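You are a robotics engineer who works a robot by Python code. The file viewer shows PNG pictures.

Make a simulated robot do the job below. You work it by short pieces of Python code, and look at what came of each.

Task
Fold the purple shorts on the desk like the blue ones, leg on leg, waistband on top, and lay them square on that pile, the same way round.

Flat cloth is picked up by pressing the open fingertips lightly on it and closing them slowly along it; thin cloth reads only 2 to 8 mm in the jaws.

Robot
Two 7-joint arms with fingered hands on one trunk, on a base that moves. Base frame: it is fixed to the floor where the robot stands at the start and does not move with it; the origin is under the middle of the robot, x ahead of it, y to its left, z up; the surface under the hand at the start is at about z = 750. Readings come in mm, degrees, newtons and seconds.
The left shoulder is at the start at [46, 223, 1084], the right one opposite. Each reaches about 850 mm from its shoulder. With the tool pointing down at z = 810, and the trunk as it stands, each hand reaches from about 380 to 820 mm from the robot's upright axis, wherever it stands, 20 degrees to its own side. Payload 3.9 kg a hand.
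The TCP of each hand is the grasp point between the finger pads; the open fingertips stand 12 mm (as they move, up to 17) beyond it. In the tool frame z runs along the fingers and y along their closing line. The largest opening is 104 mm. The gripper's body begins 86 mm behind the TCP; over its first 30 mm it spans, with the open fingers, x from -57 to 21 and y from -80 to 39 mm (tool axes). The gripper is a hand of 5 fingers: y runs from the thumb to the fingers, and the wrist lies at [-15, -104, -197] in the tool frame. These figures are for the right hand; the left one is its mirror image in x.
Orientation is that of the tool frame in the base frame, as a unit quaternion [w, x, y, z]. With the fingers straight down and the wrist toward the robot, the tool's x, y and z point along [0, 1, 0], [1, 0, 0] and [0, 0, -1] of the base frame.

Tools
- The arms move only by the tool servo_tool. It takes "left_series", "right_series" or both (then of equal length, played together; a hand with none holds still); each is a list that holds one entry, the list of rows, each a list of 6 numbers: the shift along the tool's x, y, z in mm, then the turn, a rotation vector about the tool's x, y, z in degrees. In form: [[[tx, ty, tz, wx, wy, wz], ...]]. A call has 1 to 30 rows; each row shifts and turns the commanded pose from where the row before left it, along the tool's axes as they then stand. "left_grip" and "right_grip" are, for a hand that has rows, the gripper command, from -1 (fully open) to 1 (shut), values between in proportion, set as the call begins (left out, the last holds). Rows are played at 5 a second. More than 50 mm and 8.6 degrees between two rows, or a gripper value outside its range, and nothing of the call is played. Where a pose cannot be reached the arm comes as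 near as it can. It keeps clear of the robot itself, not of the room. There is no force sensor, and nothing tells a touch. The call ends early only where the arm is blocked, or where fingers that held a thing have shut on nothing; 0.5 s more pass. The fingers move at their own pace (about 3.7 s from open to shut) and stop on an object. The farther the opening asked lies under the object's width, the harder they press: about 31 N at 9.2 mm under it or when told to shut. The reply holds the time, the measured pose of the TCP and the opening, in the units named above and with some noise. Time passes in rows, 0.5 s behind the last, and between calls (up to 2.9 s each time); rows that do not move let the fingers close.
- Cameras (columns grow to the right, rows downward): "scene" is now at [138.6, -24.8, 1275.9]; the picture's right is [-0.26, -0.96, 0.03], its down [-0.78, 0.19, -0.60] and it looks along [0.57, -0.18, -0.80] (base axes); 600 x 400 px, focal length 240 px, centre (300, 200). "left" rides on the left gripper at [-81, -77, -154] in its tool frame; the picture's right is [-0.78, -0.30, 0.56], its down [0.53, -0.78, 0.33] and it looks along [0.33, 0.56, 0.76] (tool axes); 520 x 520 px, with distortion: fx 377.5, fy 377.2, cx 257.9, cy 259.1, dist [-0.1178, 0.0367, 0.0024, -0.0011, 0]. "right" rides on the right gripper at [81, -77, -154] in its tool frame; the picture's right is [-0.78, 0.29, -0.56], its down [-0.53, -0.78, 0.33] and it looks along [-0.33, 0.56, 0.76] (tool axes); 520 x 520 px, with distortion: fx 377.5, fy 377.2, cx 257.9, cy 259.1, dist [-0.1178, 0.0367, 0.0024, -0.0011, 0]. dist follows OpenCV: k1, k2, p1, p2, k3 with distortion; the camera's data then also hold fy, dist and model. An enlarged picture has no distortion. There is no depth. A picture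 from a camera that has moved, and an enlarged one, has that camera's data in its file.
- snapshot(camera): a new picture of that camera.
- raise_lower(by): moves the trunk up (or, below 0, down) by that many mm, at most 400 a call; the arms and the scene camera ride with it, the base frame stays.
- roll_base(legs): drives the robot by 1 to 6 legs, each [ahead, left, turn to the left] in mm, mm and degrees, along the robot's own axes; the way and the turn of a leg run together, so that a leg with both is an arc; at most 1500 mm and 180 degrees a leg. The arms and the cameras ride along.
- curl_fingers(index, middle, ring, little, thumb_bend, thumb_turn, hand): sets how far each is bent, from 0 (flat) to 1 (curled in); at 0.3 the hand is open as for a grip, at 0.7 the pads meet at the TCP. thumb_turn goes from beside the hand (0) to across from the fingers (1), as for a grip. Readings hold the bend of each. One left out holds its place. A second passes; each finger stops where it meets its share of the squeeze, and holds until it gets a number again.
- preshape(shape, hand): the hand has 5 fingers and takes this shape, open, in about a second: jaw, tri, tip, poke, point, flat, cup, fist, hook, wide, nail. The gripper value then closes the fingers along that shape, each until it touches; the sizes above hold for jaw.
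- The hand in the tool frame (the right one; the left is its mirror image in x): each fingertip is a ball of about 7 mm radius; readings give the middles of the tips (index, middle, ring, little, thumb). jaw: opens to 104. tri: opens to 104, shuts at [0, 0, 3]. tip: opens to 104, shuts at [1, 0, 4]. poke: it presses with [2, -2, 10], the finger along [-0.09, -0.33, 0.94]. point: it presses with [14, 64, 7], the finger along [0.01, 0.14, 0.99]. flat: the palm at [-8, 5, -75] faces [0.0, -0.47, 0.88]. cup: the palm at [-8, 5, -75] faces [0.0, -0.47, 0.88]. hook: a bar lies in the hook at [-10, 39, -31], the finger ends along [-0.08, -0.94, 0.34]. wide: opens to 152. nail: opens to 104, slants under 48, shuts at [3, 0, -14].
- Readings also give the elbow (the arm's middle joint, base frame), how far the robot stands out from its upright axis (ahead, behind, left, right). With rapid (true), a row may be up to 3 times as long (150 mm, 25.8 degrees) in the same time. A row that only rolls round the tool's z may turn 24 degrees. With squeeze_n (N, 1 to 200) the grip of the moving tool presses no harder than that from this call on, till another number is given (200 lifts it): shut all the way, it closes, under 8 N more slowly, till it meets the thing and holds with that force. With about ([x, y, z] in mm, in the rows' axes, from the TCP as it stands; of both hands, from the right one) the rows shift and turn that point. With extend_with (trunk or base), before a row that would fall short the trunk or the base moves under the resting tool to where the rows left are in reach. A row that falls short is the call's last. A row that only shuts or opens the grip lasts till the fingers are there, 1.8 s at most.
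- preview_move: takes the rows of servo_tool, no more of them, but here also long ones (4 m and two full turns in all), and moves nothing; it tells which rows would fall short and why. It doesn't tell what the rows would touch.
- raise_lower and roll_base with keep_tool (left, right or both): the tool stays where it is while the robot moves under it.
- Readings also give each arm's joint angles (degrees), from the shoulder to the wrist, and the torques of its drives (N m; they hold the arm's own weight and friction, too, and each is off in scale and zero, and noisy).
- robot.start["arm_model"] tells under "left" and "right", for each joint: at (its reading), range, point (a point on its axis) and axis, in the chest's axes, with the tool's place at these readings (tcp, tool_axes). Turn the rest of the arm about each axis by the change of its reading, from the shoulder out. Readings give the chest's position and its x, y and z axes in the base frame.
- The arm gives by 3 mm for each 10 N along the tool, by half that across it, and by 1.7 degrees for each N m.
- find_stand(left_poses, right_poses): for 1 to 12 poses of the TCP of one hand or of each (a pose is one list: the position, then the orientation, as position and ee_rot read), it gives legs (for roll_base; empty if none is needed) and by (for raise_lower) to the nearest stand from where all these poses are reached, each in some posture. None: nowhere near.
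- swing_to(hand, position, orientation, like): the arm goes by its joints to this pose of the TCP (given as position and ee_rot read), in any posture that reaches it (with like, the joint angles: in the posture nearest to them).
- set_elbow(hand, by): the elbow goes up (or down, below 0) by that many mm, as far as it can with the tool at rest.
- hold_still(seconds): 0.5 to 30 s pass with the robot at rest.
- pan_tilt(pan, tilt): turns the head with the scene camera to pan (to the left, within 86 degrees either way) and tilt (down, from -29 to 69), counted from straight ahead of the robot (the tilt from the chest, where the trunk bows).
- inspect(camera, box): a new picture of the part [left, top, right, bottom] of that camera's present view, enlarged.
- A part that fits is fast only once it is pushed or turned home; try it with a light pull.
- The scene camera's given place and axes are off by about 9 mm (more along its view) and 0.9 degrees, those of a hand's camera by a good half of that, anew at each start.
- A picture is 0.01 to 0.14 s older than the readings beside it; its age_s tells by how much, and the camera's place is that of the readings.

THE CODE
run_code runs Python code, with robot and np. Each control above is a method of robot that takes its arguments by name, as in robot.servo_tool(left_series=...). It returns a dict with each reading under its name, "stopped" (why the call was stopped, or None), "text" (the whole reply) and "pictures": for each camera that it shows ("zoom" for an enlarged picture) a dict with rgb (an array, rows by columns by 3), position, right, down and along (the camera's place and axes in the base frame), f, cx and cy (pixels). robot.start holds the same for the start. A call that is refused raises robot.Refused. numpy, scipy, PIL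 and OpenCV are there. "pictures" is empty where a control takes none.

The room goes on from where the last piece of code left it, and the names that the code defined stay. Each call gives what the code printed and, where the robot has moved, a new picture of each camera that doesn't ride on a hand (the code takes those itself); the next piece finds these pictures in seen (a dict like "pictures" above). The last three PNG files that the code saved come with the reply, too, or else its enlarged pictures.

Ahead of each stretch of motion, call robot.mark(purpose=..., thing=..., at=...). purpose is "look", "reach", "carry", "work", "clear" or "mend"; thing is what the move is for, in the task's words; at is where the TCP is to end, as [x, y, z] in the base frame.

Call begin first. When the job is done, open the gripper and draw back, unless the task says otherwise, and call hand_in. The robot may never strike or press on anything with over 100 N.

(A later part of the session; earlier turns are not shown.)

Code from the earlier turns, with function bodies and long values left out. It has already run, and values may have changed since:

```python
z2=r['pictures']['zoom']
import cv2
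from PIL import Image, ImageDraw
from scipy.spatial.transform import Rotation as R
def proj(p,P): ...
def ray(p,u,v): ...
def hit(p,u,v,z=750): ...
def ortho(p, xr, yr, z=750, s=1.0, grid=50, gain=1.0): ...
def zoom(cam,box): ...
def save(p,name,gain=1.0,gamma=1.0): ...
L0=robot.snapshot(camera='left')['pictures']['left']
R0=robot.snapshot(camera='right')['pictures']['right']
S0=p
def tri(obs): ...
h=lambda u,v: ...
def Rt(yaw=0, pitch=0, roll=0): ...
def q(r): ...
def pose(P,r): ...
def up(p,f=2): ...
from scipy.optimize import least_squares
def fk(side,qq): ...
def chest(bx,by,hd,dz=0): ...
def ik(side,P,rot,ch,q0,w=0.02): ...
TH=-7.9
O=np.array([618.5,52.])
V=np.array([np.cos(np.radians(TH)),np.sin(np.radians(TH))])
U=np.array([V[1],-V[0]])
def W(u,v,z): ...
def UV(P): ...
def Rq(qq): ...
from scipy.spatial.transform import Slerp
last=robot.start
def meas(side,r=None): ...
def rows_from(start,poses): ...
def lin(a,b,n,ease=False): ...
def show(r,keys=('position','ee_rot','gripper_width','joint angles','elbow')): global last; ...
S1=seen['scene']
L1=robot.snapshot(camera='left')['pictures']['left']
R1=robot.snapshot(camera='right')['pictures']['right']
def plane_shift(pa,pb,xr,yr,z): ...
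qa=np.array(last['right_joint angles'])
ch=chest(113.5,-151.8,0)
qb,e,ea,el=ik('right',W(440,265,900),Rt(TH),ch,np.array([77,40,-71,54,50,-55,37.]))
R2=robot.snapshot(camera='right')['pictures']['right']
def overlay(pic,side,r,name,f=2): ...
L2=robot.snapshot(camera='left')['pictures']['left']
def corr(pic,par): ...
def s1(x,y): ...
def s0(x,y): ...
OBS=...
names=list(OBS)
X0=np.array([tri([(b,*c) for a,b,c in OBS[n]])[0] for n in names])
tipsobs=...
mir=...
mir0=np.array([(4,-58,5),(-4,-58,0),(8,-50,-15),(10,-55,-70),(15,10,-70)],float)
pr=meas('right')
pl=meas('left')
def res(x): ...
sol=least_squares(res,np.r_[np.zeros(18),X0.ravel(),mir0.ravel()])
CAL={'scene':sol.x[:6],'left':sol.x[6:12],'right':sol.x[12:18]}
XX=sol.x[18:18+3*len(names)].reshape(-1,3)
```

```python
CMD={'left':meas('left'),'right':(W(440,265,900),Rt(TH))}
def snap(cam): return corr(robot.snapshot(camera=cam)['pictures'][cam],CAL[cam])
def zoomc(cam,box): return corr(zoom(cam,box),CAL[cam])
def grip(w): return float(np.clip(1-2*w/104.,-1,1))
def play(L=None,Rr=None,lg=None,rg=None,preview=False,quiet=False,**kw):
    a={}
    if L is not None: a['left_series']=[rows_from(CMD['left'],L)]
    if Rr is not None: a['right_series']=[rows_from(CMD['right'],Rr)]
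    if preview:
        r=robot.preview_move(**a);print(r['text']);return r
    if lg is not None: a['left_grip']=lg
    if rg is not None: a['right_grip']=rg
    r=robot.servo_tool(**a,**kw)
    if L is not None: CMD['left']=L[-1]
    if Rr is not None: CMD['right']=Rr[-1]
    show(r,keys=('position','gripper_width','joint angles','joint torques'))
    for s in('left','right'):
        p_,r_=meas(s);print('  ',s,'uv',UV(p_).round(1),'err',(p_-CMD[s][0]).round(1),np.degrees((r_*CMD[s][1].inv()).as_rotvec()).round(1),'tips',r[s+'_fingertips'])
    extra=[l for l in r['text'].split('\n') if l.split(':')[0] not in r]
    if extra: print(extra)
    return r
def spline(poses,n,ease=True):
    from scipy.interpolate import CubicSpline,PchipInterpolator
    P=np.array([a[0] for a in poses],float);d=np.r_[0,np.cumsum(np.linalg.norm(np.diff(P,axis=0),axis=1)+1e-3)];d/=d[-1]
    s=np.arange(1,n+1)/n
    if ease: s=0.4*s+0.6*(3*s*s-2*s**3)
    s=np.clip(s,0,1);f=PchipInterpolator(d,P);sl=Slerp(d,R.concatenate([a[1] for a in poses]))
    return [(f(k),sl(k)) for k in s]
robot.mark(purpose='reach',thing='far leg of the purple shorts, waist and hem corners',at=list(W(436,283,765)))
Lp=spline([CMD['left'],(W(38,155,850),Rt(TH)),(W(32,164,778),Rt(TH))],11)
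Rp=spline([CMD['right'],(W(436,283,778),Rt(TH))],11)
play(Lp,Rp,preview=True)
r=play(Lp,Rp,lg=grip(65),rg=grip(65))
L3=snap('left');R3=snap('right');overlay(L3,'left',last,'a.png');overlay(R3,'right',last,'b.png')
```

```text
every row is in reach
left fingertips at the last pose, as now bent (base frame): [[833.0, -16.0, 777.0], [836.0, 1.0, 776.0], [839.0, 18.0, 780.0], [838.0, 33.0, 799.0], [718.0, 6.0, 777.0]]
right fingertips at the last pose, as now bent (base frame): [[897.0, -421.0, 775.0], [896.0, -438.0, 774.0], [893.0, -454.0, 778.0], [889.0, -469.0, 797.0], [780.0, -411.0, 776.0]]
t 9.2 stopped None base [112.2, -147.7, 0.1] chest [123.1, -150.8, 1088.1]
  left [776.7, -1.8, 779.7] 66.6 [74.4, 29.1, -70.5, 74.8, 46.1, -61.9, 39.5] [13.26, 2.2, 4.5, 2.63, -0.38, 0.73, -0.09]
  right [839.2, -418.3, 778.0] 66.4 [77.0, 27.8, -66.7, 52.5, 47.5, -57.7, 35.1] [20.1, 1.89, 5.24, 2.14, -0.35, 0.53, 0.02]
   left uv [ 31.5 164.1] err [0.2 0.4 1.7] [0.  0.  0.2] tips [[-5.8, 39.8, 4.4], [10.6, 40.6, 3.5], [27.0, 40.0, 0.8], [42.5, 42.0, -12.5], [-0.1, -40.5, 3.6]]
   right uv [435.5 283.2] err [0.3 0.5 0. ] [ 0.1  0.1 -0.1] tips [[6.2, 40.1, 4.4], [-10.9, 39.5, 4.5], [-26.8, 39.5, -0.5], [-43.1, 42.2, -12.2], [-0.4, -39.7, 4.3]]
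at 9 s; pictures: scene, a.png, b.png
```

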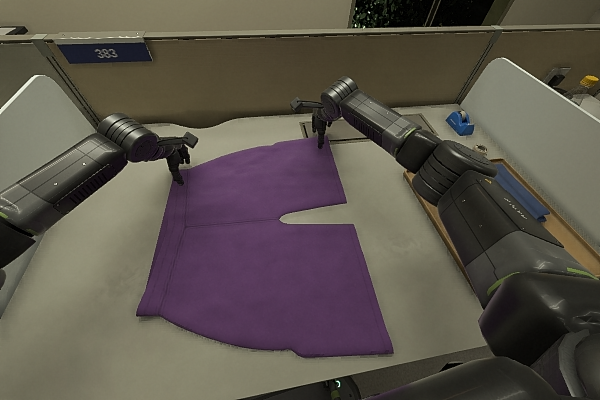

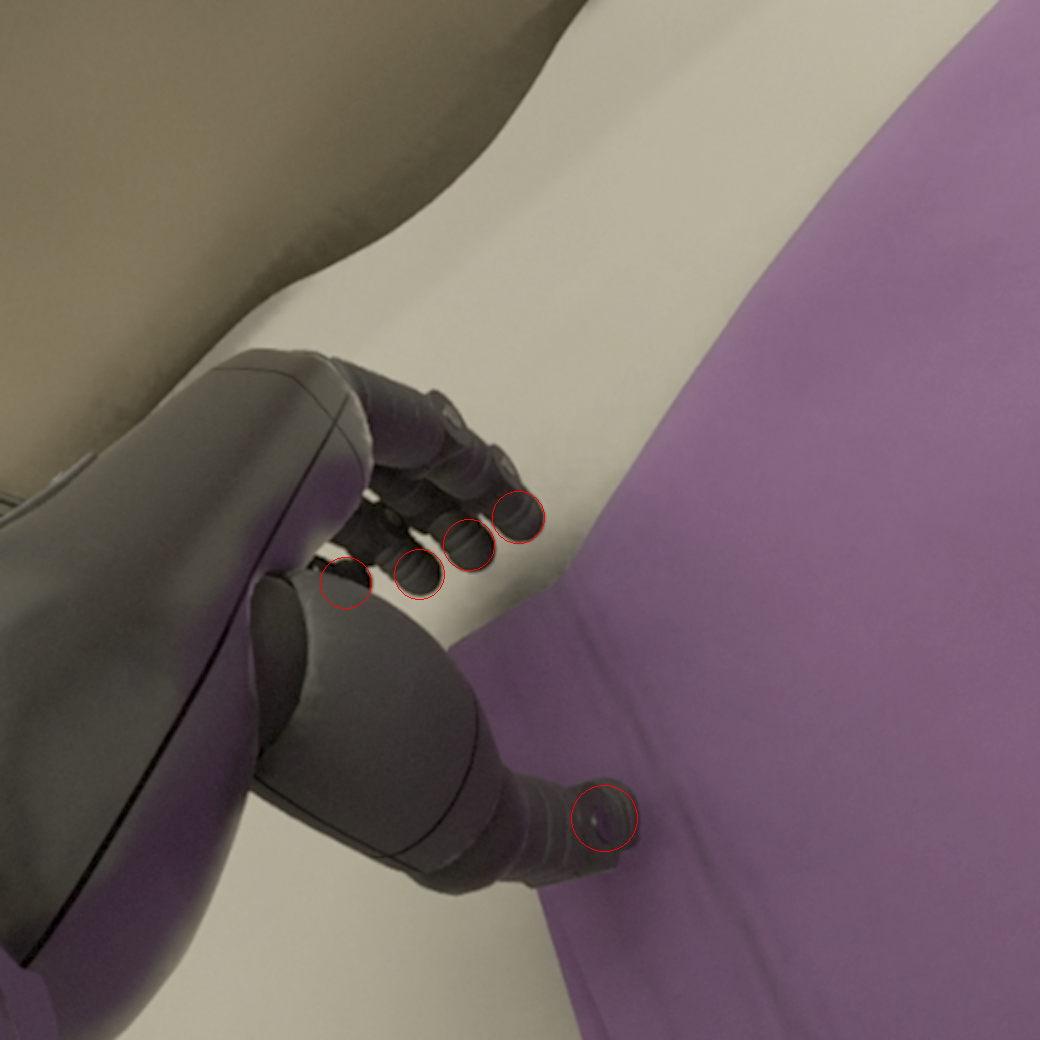

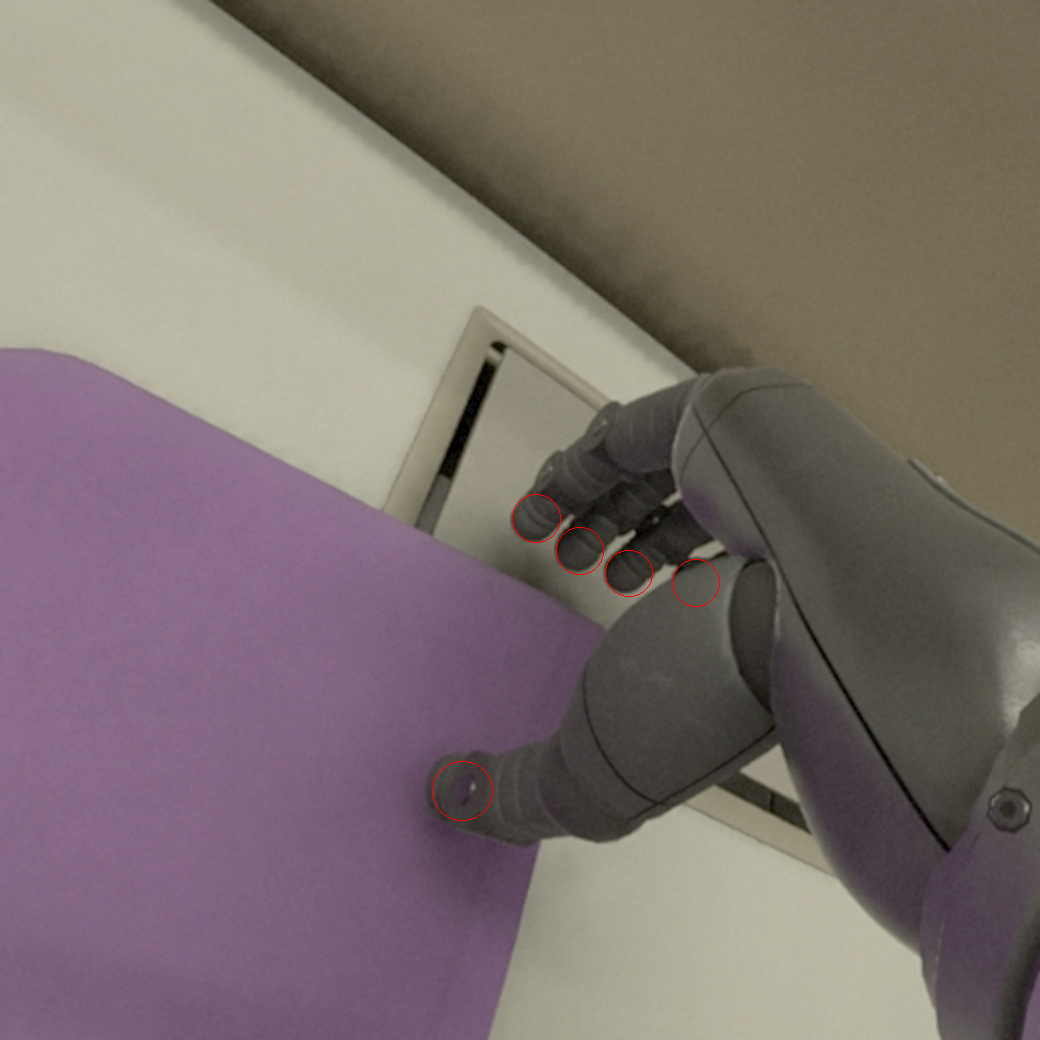

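```python
Lp=lin(CMD['left'],(W(32,164,761),Rt(TH)),4);Rp=lin(CMD['right'],(W(436,283,761),Rt(TH)),4)
r=play(Lp,Rp)
L4=snap('left');R4=snap('right');overlay(L4,'left',last,'a.png');overlay(R4,'right',last,'b.png')
```

```text
t 10.4 stopped None base [112.2, -147.7, 0.1] chest [122.3, -150.7, 1088.0]
  left [775.7, -2.0, 764.0] 66.6 [72.9, 28.6, -70.7, 73.7, 45.1, -60.4, 39.6] [12.28, 0.61, 3.9, 2.45, -0.29, 0.64, -0.12]
  right [839.1, -418.4, 763.9] 64.7 [76.6, 27.6, -68.9, 51.3, 48.1, -55.0, 36.0] [16.54, 1.02, 3.64, 1.48, 0.05, 0.13, 0.04]
   left uv [ 31.9 163.1] err [-0.8  0.2  3. ] [0.  0.  0.2] tips [[-5.8, 39.8, 4.4], [10.6, 40.6, 3.5], [27.0, 40.0, 0.8], [42.5, 42.0, -12.5], [-0.1, -40.5, 3.6]]
   right uv [435.6 283.2] err [0.2 0.4 2.9] [ 0.1 -0.2 -0.1] tips [[6.2, 40.1, 4.4], [-10.9, 39.5, 4.5], [-26.8, 39.5, -0.5], [-43.1, 42.2, -12.2], [0.4, -40.4, 3.3]]
at 10 s; pictures: scene, a.png, b.png
```

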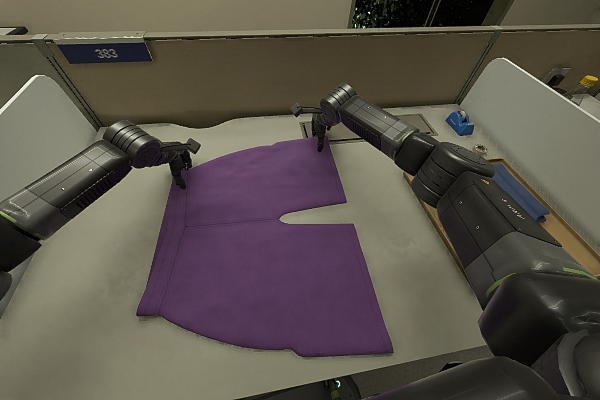

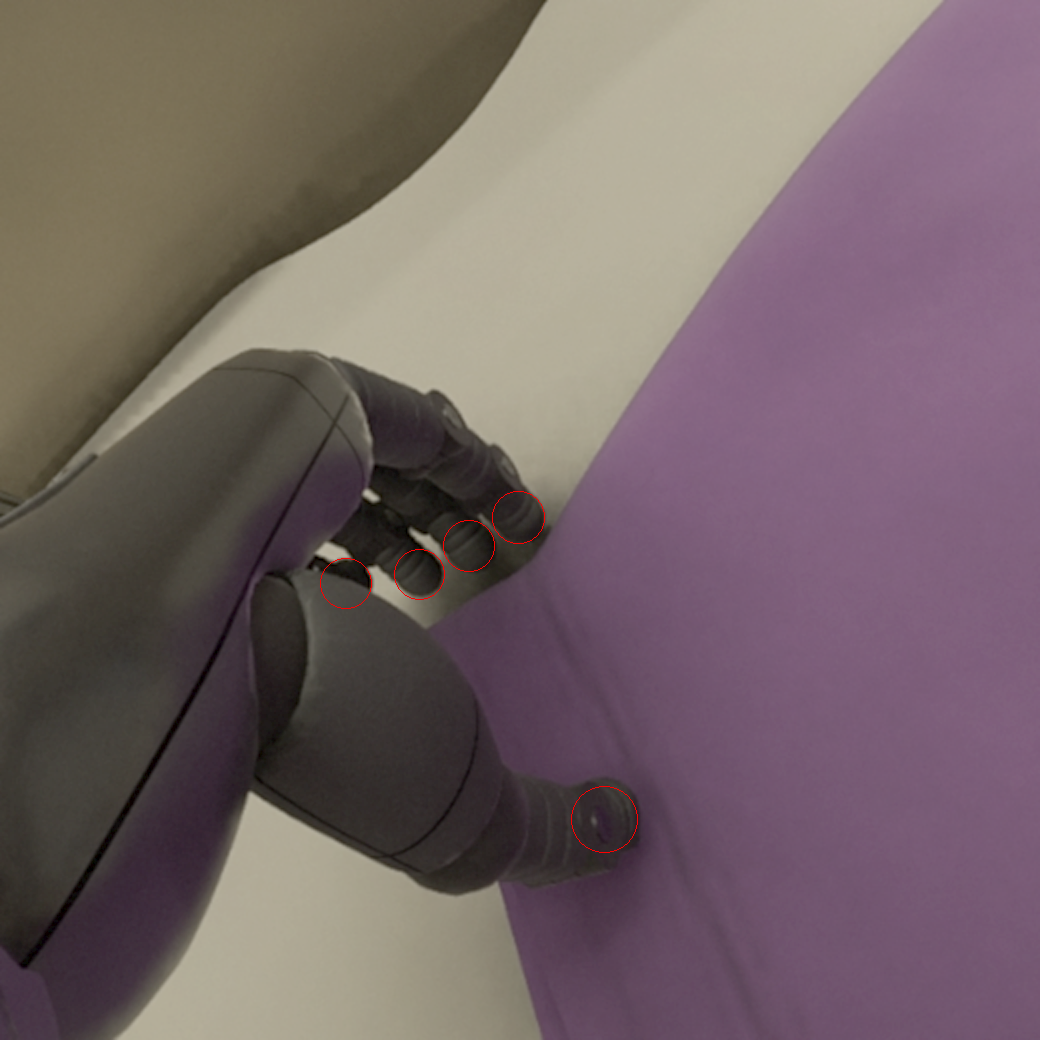

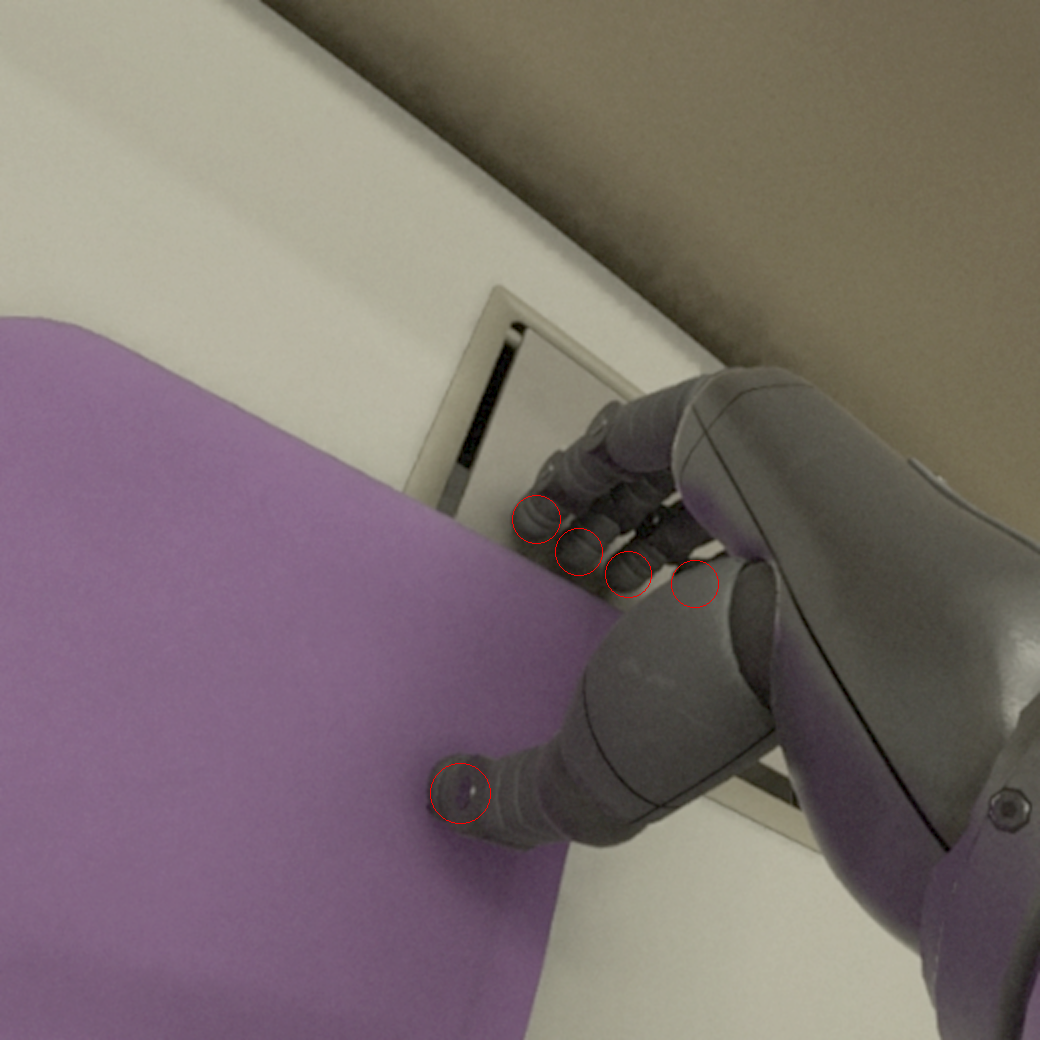

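```python
def closing(u,v0,z,n=12,d=30,extra=3):
    out=[]
    for i in range(1,n+extra+1):
        k=min(i/n,1);out.append((W(u,v0-d*k,z),Rt(TH,-1.5*min(i/2,1))))
    return out
r=play(closing(32,164,759.5),closing(436,283,760.5),lg=1,rg=1)
L5=snap('left');R5=snap('right');overlay(L5,'left',last,'a.png');overlay(R5,'right',last,'b.png')
save(up(zoomc('scene',[140,90,380,250])),'c.png',1.2,0.7)
```

```text
t 13.9 stopped None base [112.2, -147.7, 0.1] chest [121.4, -150.6, 1087.9]
  left [746.4, 1.2, 763.9] 0.0 [72.4, 32.5, -72.2, 81.4, 45.1, -62.9, 43.6] [10.47, 2.41, 3.31, 0.9, -0.44, -0.01, -0.26]
  right [809.1, -414.0, 764.6] 9.5 [74.6, 32.3, -68.7, 62.0, 46.9, -59.5, 40.8] [15.49, 2.43, 4.29, 0.65, -0.32, -0.1, -0.11]
   left uv [ 32.7 133.7] err [-0.4 -0.7  4.4] [-0.  -0.3  0.2] tips [[-5.8, 4.0, 5.4], [12.0, 6.1, 4.9], [27.9, -0.1, 0.6], [43.3, 0.7, -12.2], [0.0, -11.9, 3.2]]
   right uv [435.4 252.8] err [-0.1  0.6  4.1] [ 0.3 -0.3  0. ] tips [[5.8, 30.2, 3.9], [-11.2, 19.9, 2.7], [-28.2, 0.5, -0.2], [-43.5, 3.0, -11.5], [1.3, -2.6, 4.5]]
at 15 s; pictures: scene, a.png, b.png, c.png
```

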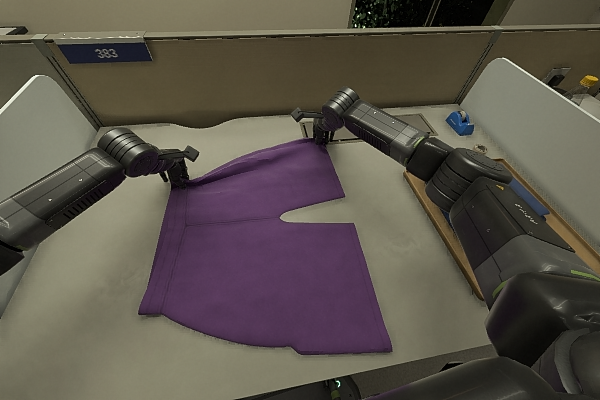

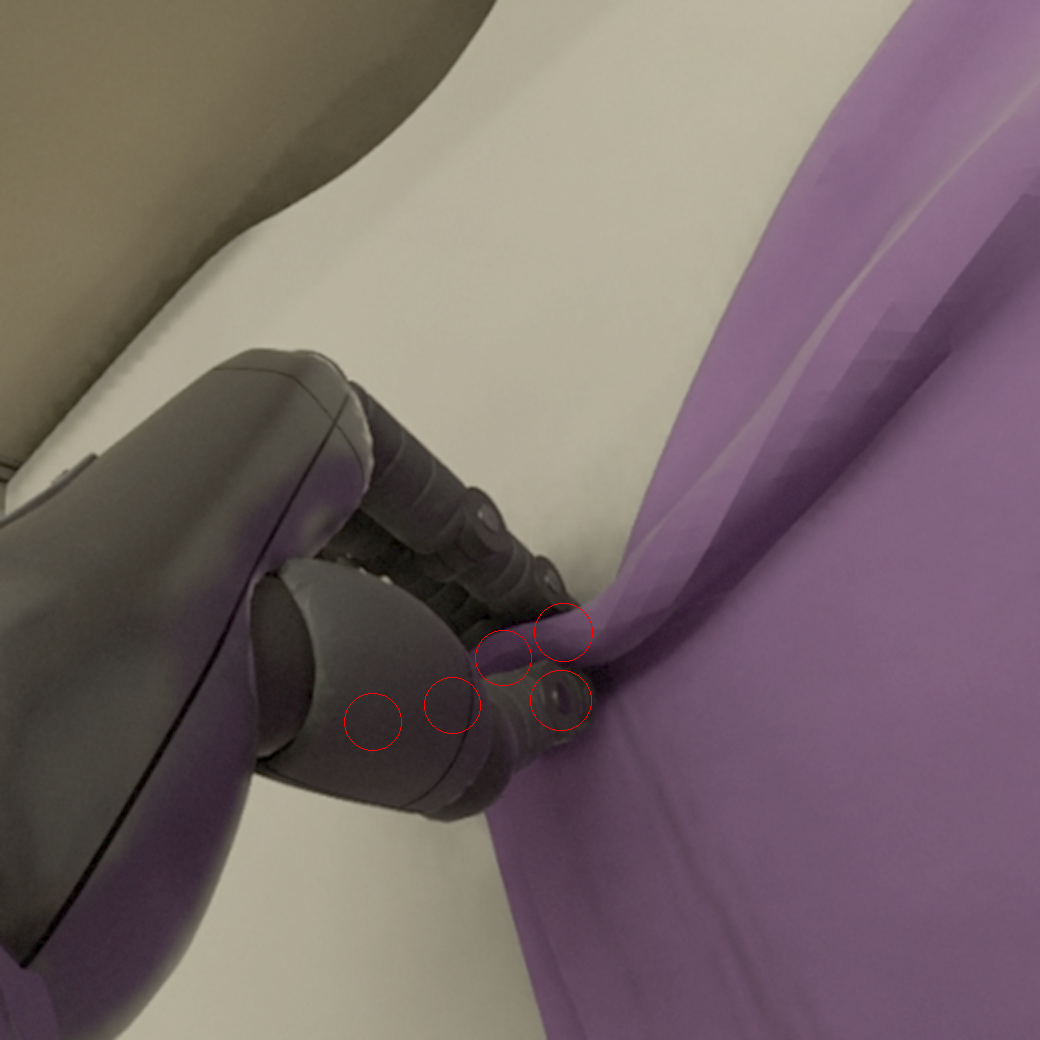

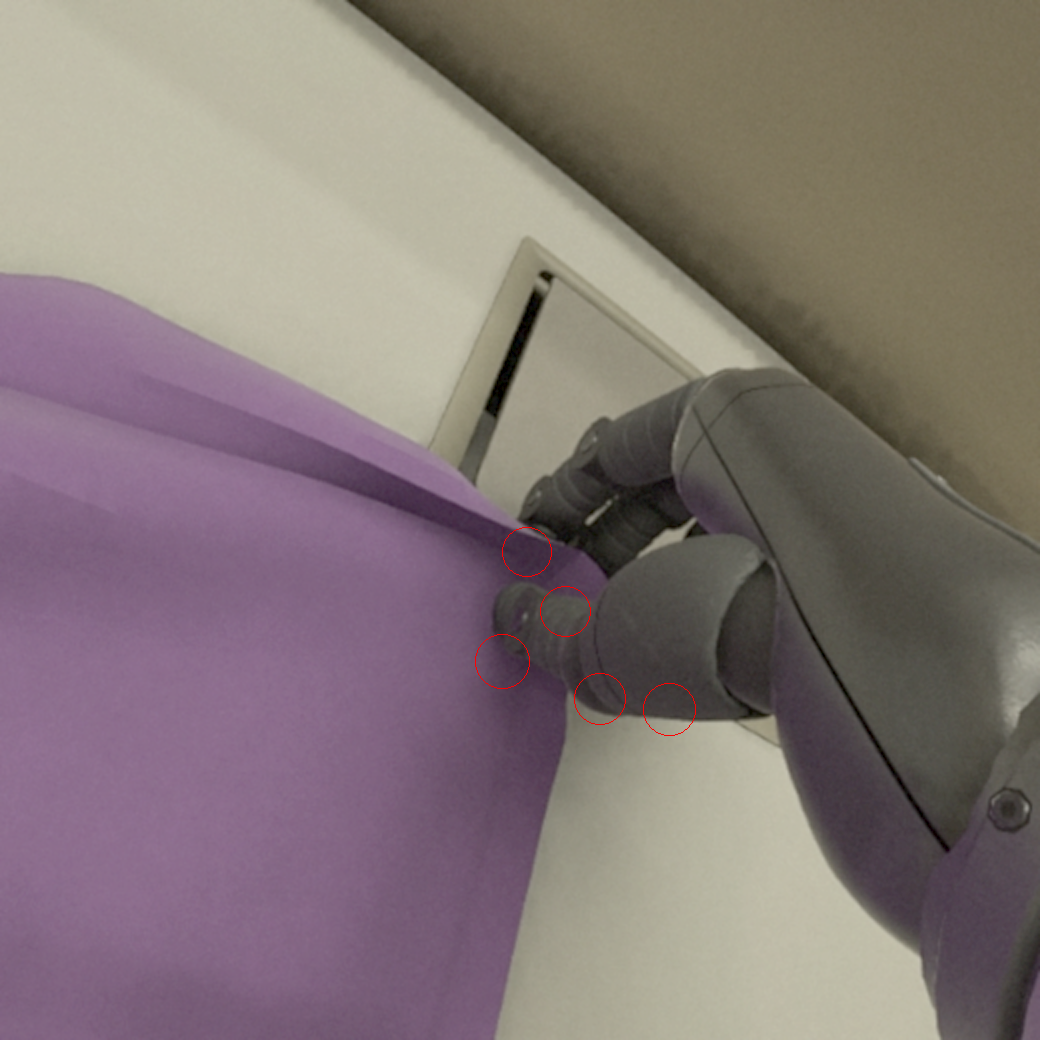

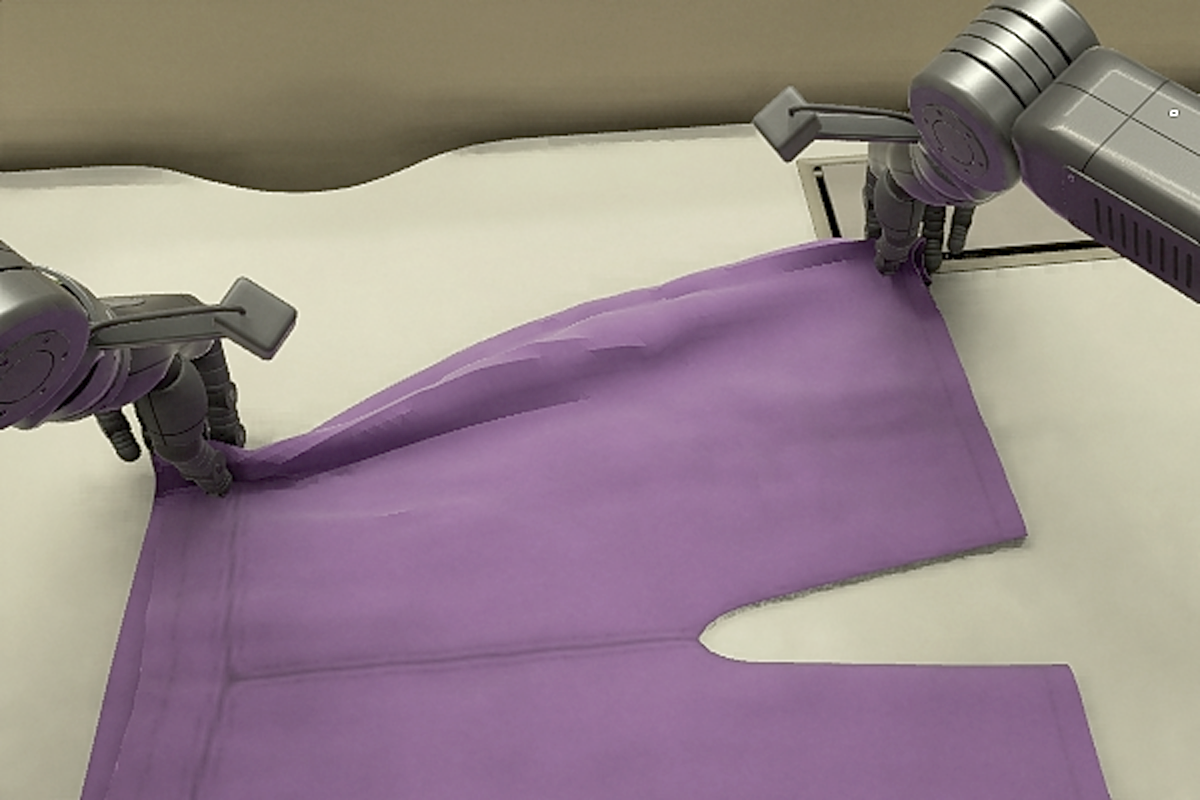

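```python
r=robot.snapshot(camera='right');print(r['text'])
save(up(zoomc('right',[200,220,360,380])),'a.png',1.3,0.6)
save(up(zoomc('scene',[290,110,365,160])),'b.png',1.3,0.6)
S5=snap('scene')
def orthoUV(p,ur,vr,z=754,s=1.5,gain=1.3,grid=50):
    us=np.arange(ur[0],ur[1],1/s);vs=np.arange(vr[1],vr[0],-1/s)
    Vv,Uu=np.meshgrid(vs,us,indexing='ij')
    P=np.concatenate([O+Uu[...,None]*U+Vv[...,None]*V,np.full(Uu.shape+(1,),z)],-1)
    uv,zz=proj(p,P);uv[zz<=0]=-10
    im=cv2.remap(p['rgb'],uv[...,0].astype('f4'),uv[...,1].astype('f4'),cv2.INTER_CUBIC)
    im=Image.fromarray(np.clip(255*(im/255.)**0.75*gain,0,255).astype('u1'));d=ImageDraw.Draw(im,'RGBA')
    if grid:
        for x in range(int(np.ceil(vr[0]/grid))*grid,int(vr[1])+1,grid):
            v=(vr[1]-x)*s;d.line([(0,v),(im.width,v)],fill=(255,255,0,60));d.text((2,v-10),str(x),fill=(255,0,0,255))
        for y in range(int(np.ceil(ur[0]/grid))*grid,int(ur[1])+1,grid):
            u=(y-ur[0])*s;d.line([(u,0),(u,im.height)],fill=(255,255,0,60));d.text((u+2,2),str(y),fill=(255,0,0,255))
    return im
orthoUV(zoomc('scene',[110,100,440,380]),(-80,560),(-360,360)).save('c.png')
```

```text
taken
at 15 s; pictures: a.png, b.png, c.png
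```

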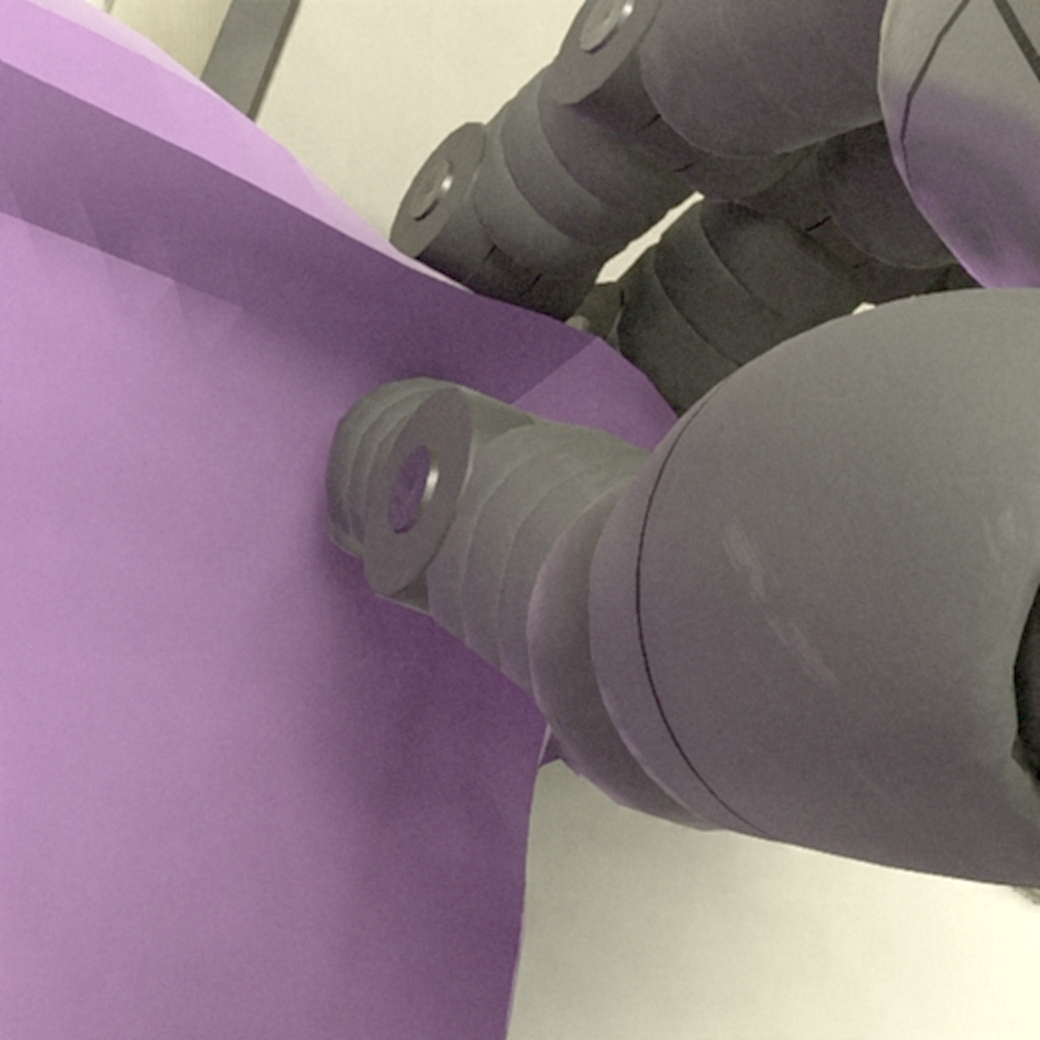

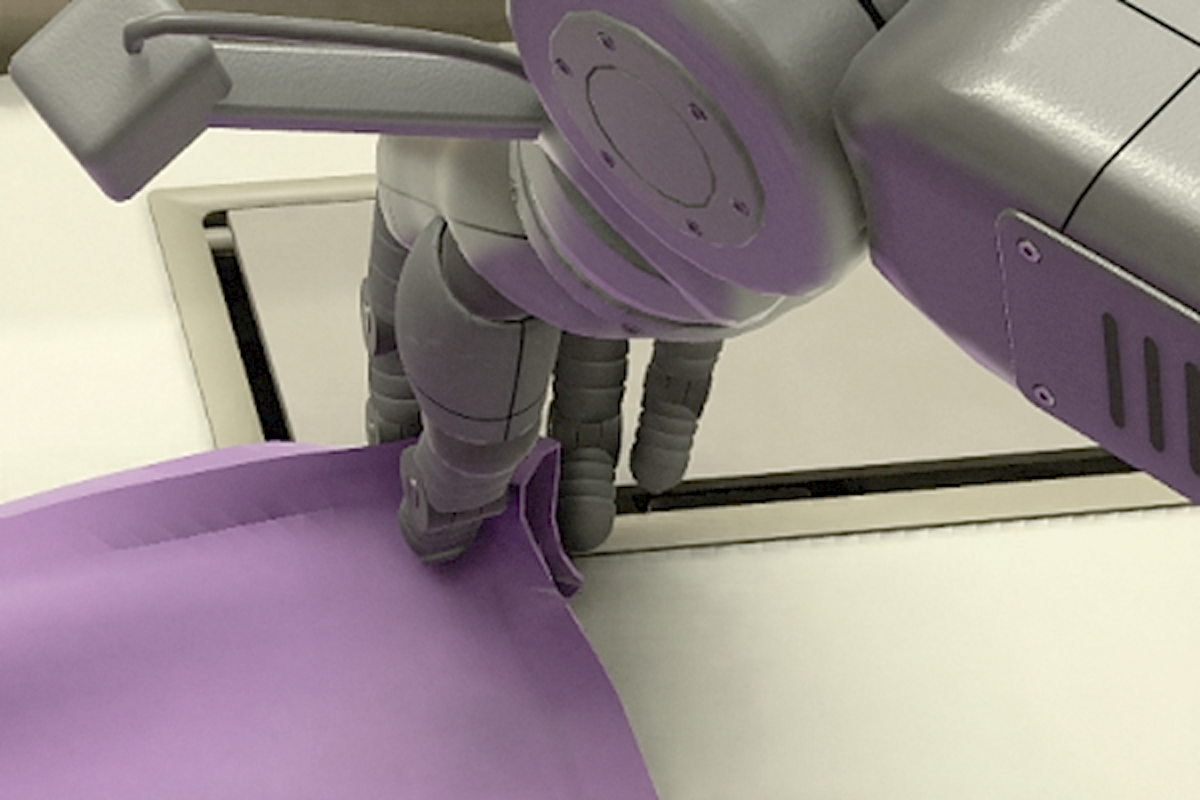

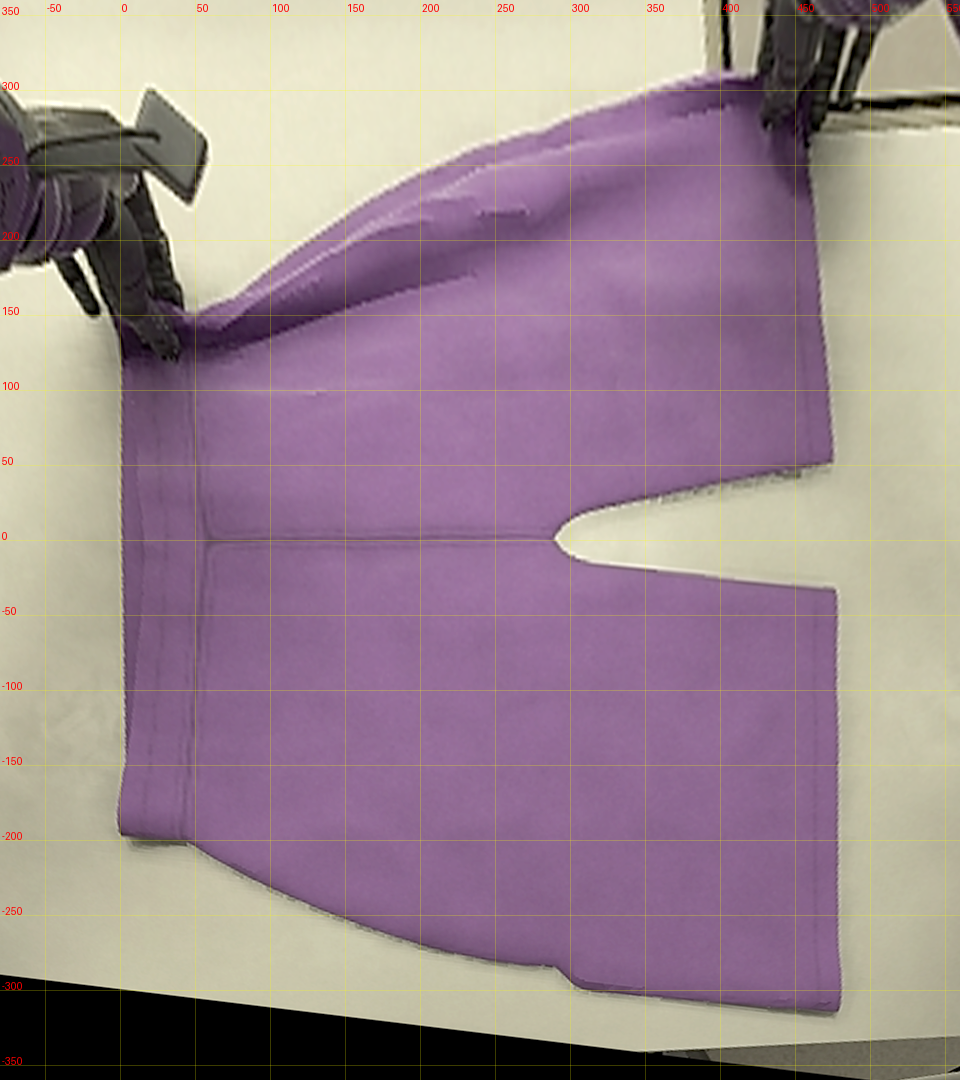

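```python
robot.mark(purpose='work',thing='fold the far leg of the purple shorts onto the near leg',at=list(W(440,-250,775)))
Lp=spline([CMD['left'],(W(32,133,772),Rt(TH,0)),(W(32,112,800),Rt(TH,3))],8)
Rp=spline([CMD['right'],(W(436,253,778),Rt(TH,0)),(W(438,205,830),Rt(TH,3))],8)
r=play(Lp,Rp)
L6=snap('left');R6=snap('right');overlay(L6,'left',last,'a.png');overlay(R6,'right',last,'b.png')
save(up(zoomc('scene',[140,80,380,240])),'c.png',1.2,0.7)
```

```text
t 16.8 stopped None base [112.2, -147.7, 0.1] chest [122.8, -150.9, 1088.1]
  left [724.7, 5.4, 801.4] 0.0 [72.3, 38.2, -70.3, 93.7, 41.6, -66.1, 48.9] [11.22, 3.46, 4.9, 2.09, -0.59, 0.5, -0.1]
  right [761.3, -410.1, 829.8] 9.8 [75.6, 43.1, -67.7, 86.0, 43.5, -68.9, 51.0] [17.55, 2.18, 7.32, 1.41, -0.55, 0.41, -0.03]
   left uv [ 31.6 111.6] err [-0.3  0.5  1.4] [-0.1 -0.2  0.3] tips [[-6.2, 4.8, 5.4], [11.6, 4.4, 5.2], [27.9, -0.1, 0.6], [43.3, 0.7, -12.2], [0.3, -11.0, 3.4]]
   right uv [438.1 205. ] err [-0.1 -0.1 -0.2] [-0.1 -0.1  0.2] tips [[6.0, 27.4, 4.4], [-11.7, 16.2, 3.2], [-27.9, 16.4, -0.2], [-42.2, 19.4, -12.2], [3.5, 15.2, -2.9]]
at 17 s; pictures: scene, a.png, b.png, c.png
```

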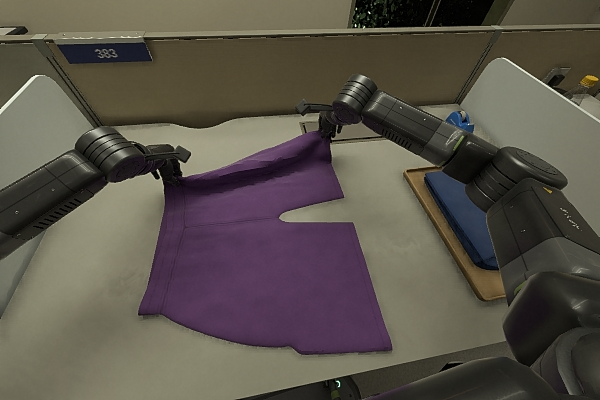

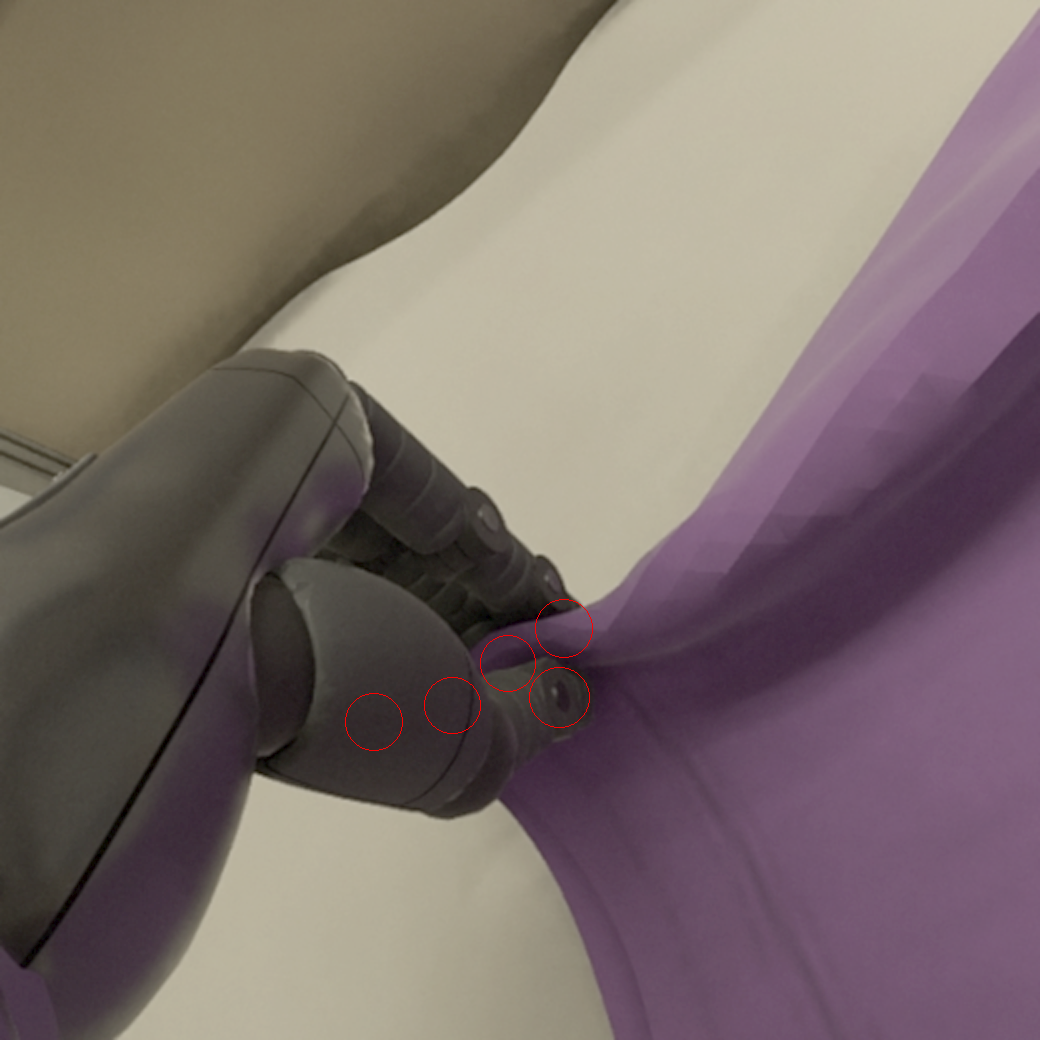

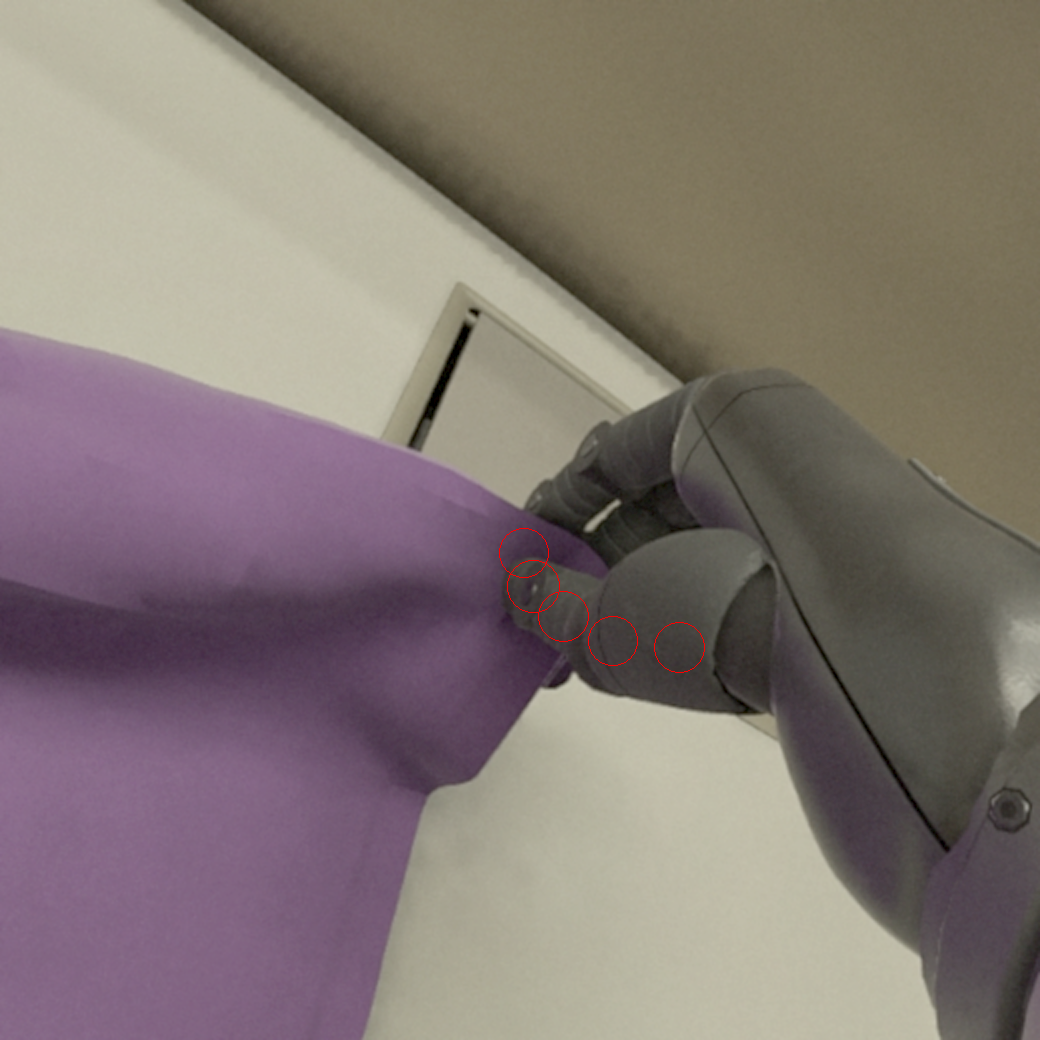

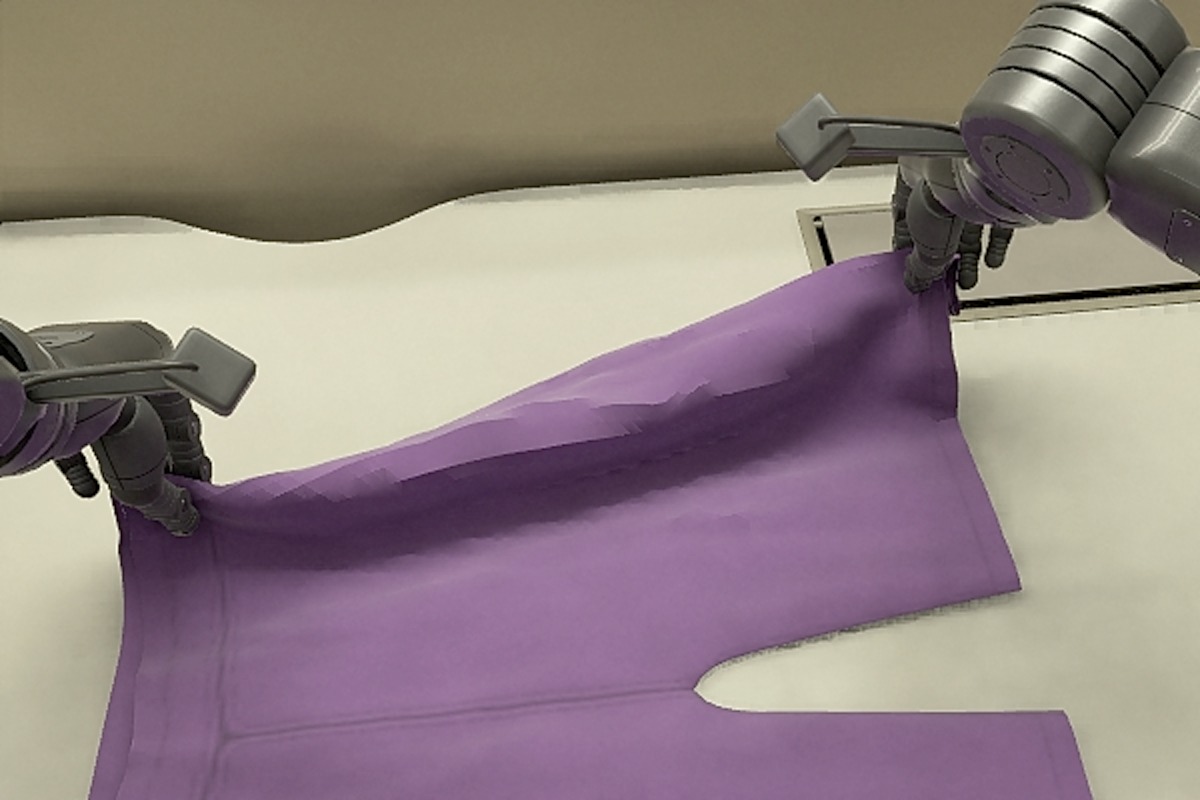

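```python
OFF={'left':np.array([0,-3,4.]),'right':np.array([4,21,1.])}
def PP(side,u,v,hh,rot): return (W(u,v,750+hh)-rot.apply(OFF[side]),rot)
for s in('left','right'):
    P=CMD[s][0]+CMD[s][1].apply(OFF[s]);print(s,UV(P),P[2]-750)
def multi(poses,counts):
    # smooth path through poses, with given rows per leg (keeps two hands in step)
    from scipy.interpolate import PchipInterpolator
    t=np.r_[0,np.cumsum(counts)].astype(float);f=PchipInterpolator(t,np.array([a[0] for a in poses],float));sl=Slerp(t,R.concatenate([a[1] for a in poses]))
    return [(f(k),sl(k)) for k in np.arange(1,t[-1]+1)]
Lp=multi([CMD['left'],PP('left',32,72,84,Rt(TH,9)),PP('left',32,30,112,Rt(TH,15)),PP('left',32,0,120,Rt(TH,20))],[4,4,3])
Rp=multi([CMD['right'],PP('right',436,145,152,Rt(TH,9)),PP('right',438,58,208,Rt(TH,15)),PP('right',439,0,224,Rt(TH,20))],[4,4,3])
play(Lp,Rp,preview=True)
r=play(Lp,Rp)
save(up(snap('scene')),'a.png',1.2,0.7)
if r['stopped'] is None:
    r=show(robot.roll_base(legs=[[-195,0,0]],keep_tool='both'))
    for s in('left','right'): print(s,(meas(s)[0]-CMD[s][0]).round(1),last[s+'_fingertips'])
    save(up(zoomc('scene',[130,30,460,250])),'b.png',1.2,0.7)
    save(np.hstack([snap('left')['rgb'],snap('right')['rgb']]),'c.png',1.2,0.7)
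```

```text
left [ 32.         109.21345522] 45.84847399225282
right [434.         226.02355619] 80.1004255463472
right hand would fall short: row 11 (row 11: joint 4 at its end (1 is at the shoulder); short by 17.0 mm and 2.0 degrees; the last pose is in reach with the trunk moved by 100.0 mm; with extend_with the robot looks for a place from which the rows are in reach)
left fingertips at the last pose, as now bent (base frame): [[620.0, 14.0, 873.0], [622.0, 32.0, 873.0], [619.0, 48.0, 876.0], [618.0, 64.0, 888.0], [606.0, 22.0, 869.0]]
right fingertips at the last pose, as now bent (base frame): [[565.0, -382.0, 973.0], [552.0, -398.0, 970.0], [549.0, -414.0, 973.0], [546.0, -427.0, 985.0], [551.0, -383.0, 976.0]]
t 19.6 stopped None base [112.2, -147.7, 0.1] chest [121.4, -150.8, 1087.3]
  left [614.7, 20.2, 876.3] 0.0 [66.3, 56.0, -67.0, 131.3, 23.5, -72.7, 67.2] [8.17, 5.02, 4.34, 2.05, -1.0, 0.32, -0.07]
  right [554.4, -386.1, 965.7] 9.8 [79.7, 64.3, -60.4, 143.9, 41.1, -95.1, 76.4] [10.45, 2.01, 6.1, -0.66, -0.98, 0.11, -0.04]
   left uv [32.   0.6] err [-0.8  0.1  1.5] [ 0.1 -0.   0.2] tips [[-6.2, 4.8, 5.4], [14.1, 2.9, 4.3], [27.9, -0.1, 0.6], [43.3, 0.7, -12.2], [0.3, -11.0, 3.4]]
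   right uv [442.8  -3.3] err [16.7 -2.1 -2.1] [ 0.4  1.5 -0. ] tips [[6.0, 27.4, 4.4], [-11.7, 16.2, 3.2], [-27.9, 16.4, -0.2], [-42.2, 19.4, -12.2], [3.5, 15.2, -2.9]]
t 24.5 stopped None base [-80.7, -153.5, -0.1] chest [-72.1, -150.7, 1088.0]
  left [615.2, 19.2, 876.5] [0.13, 0.742, 0.647, 0.115] 0.0 [76.4, 36.9, -67.9, 85.9, 34.0, -53.6, 47.5] [224.0, 254.0, 994.0]
  right [554.3, -386.6, 966.1] [0.12, 0.745, 0.647, 0.105] 9.8 [82.7, 45.9, -63.4, 102.3, 35.9, -77.9, 58.4] [200.0, -597.0, 1032.0]
left [-0.3 -0.9  1.7] [[-6.2, 4.8, 5.4], [14.1, 2.9, 4.3], [27.9, -0.1, 0.6], [43.3, 0.7, -12.2], [0.3, -11.0, 3.4]]
right [16.6 -2.6 -1.7] [[6.0, 27.4, 4.4], [-11.7, 16.2, 3.2], [-27.9, 16.4, -0.2], [-42.2, 19.4, -12.2], [3.5, 15.2, -2.9]]
at 25 s; pictures: scene, a.png, b.png, c.png
```

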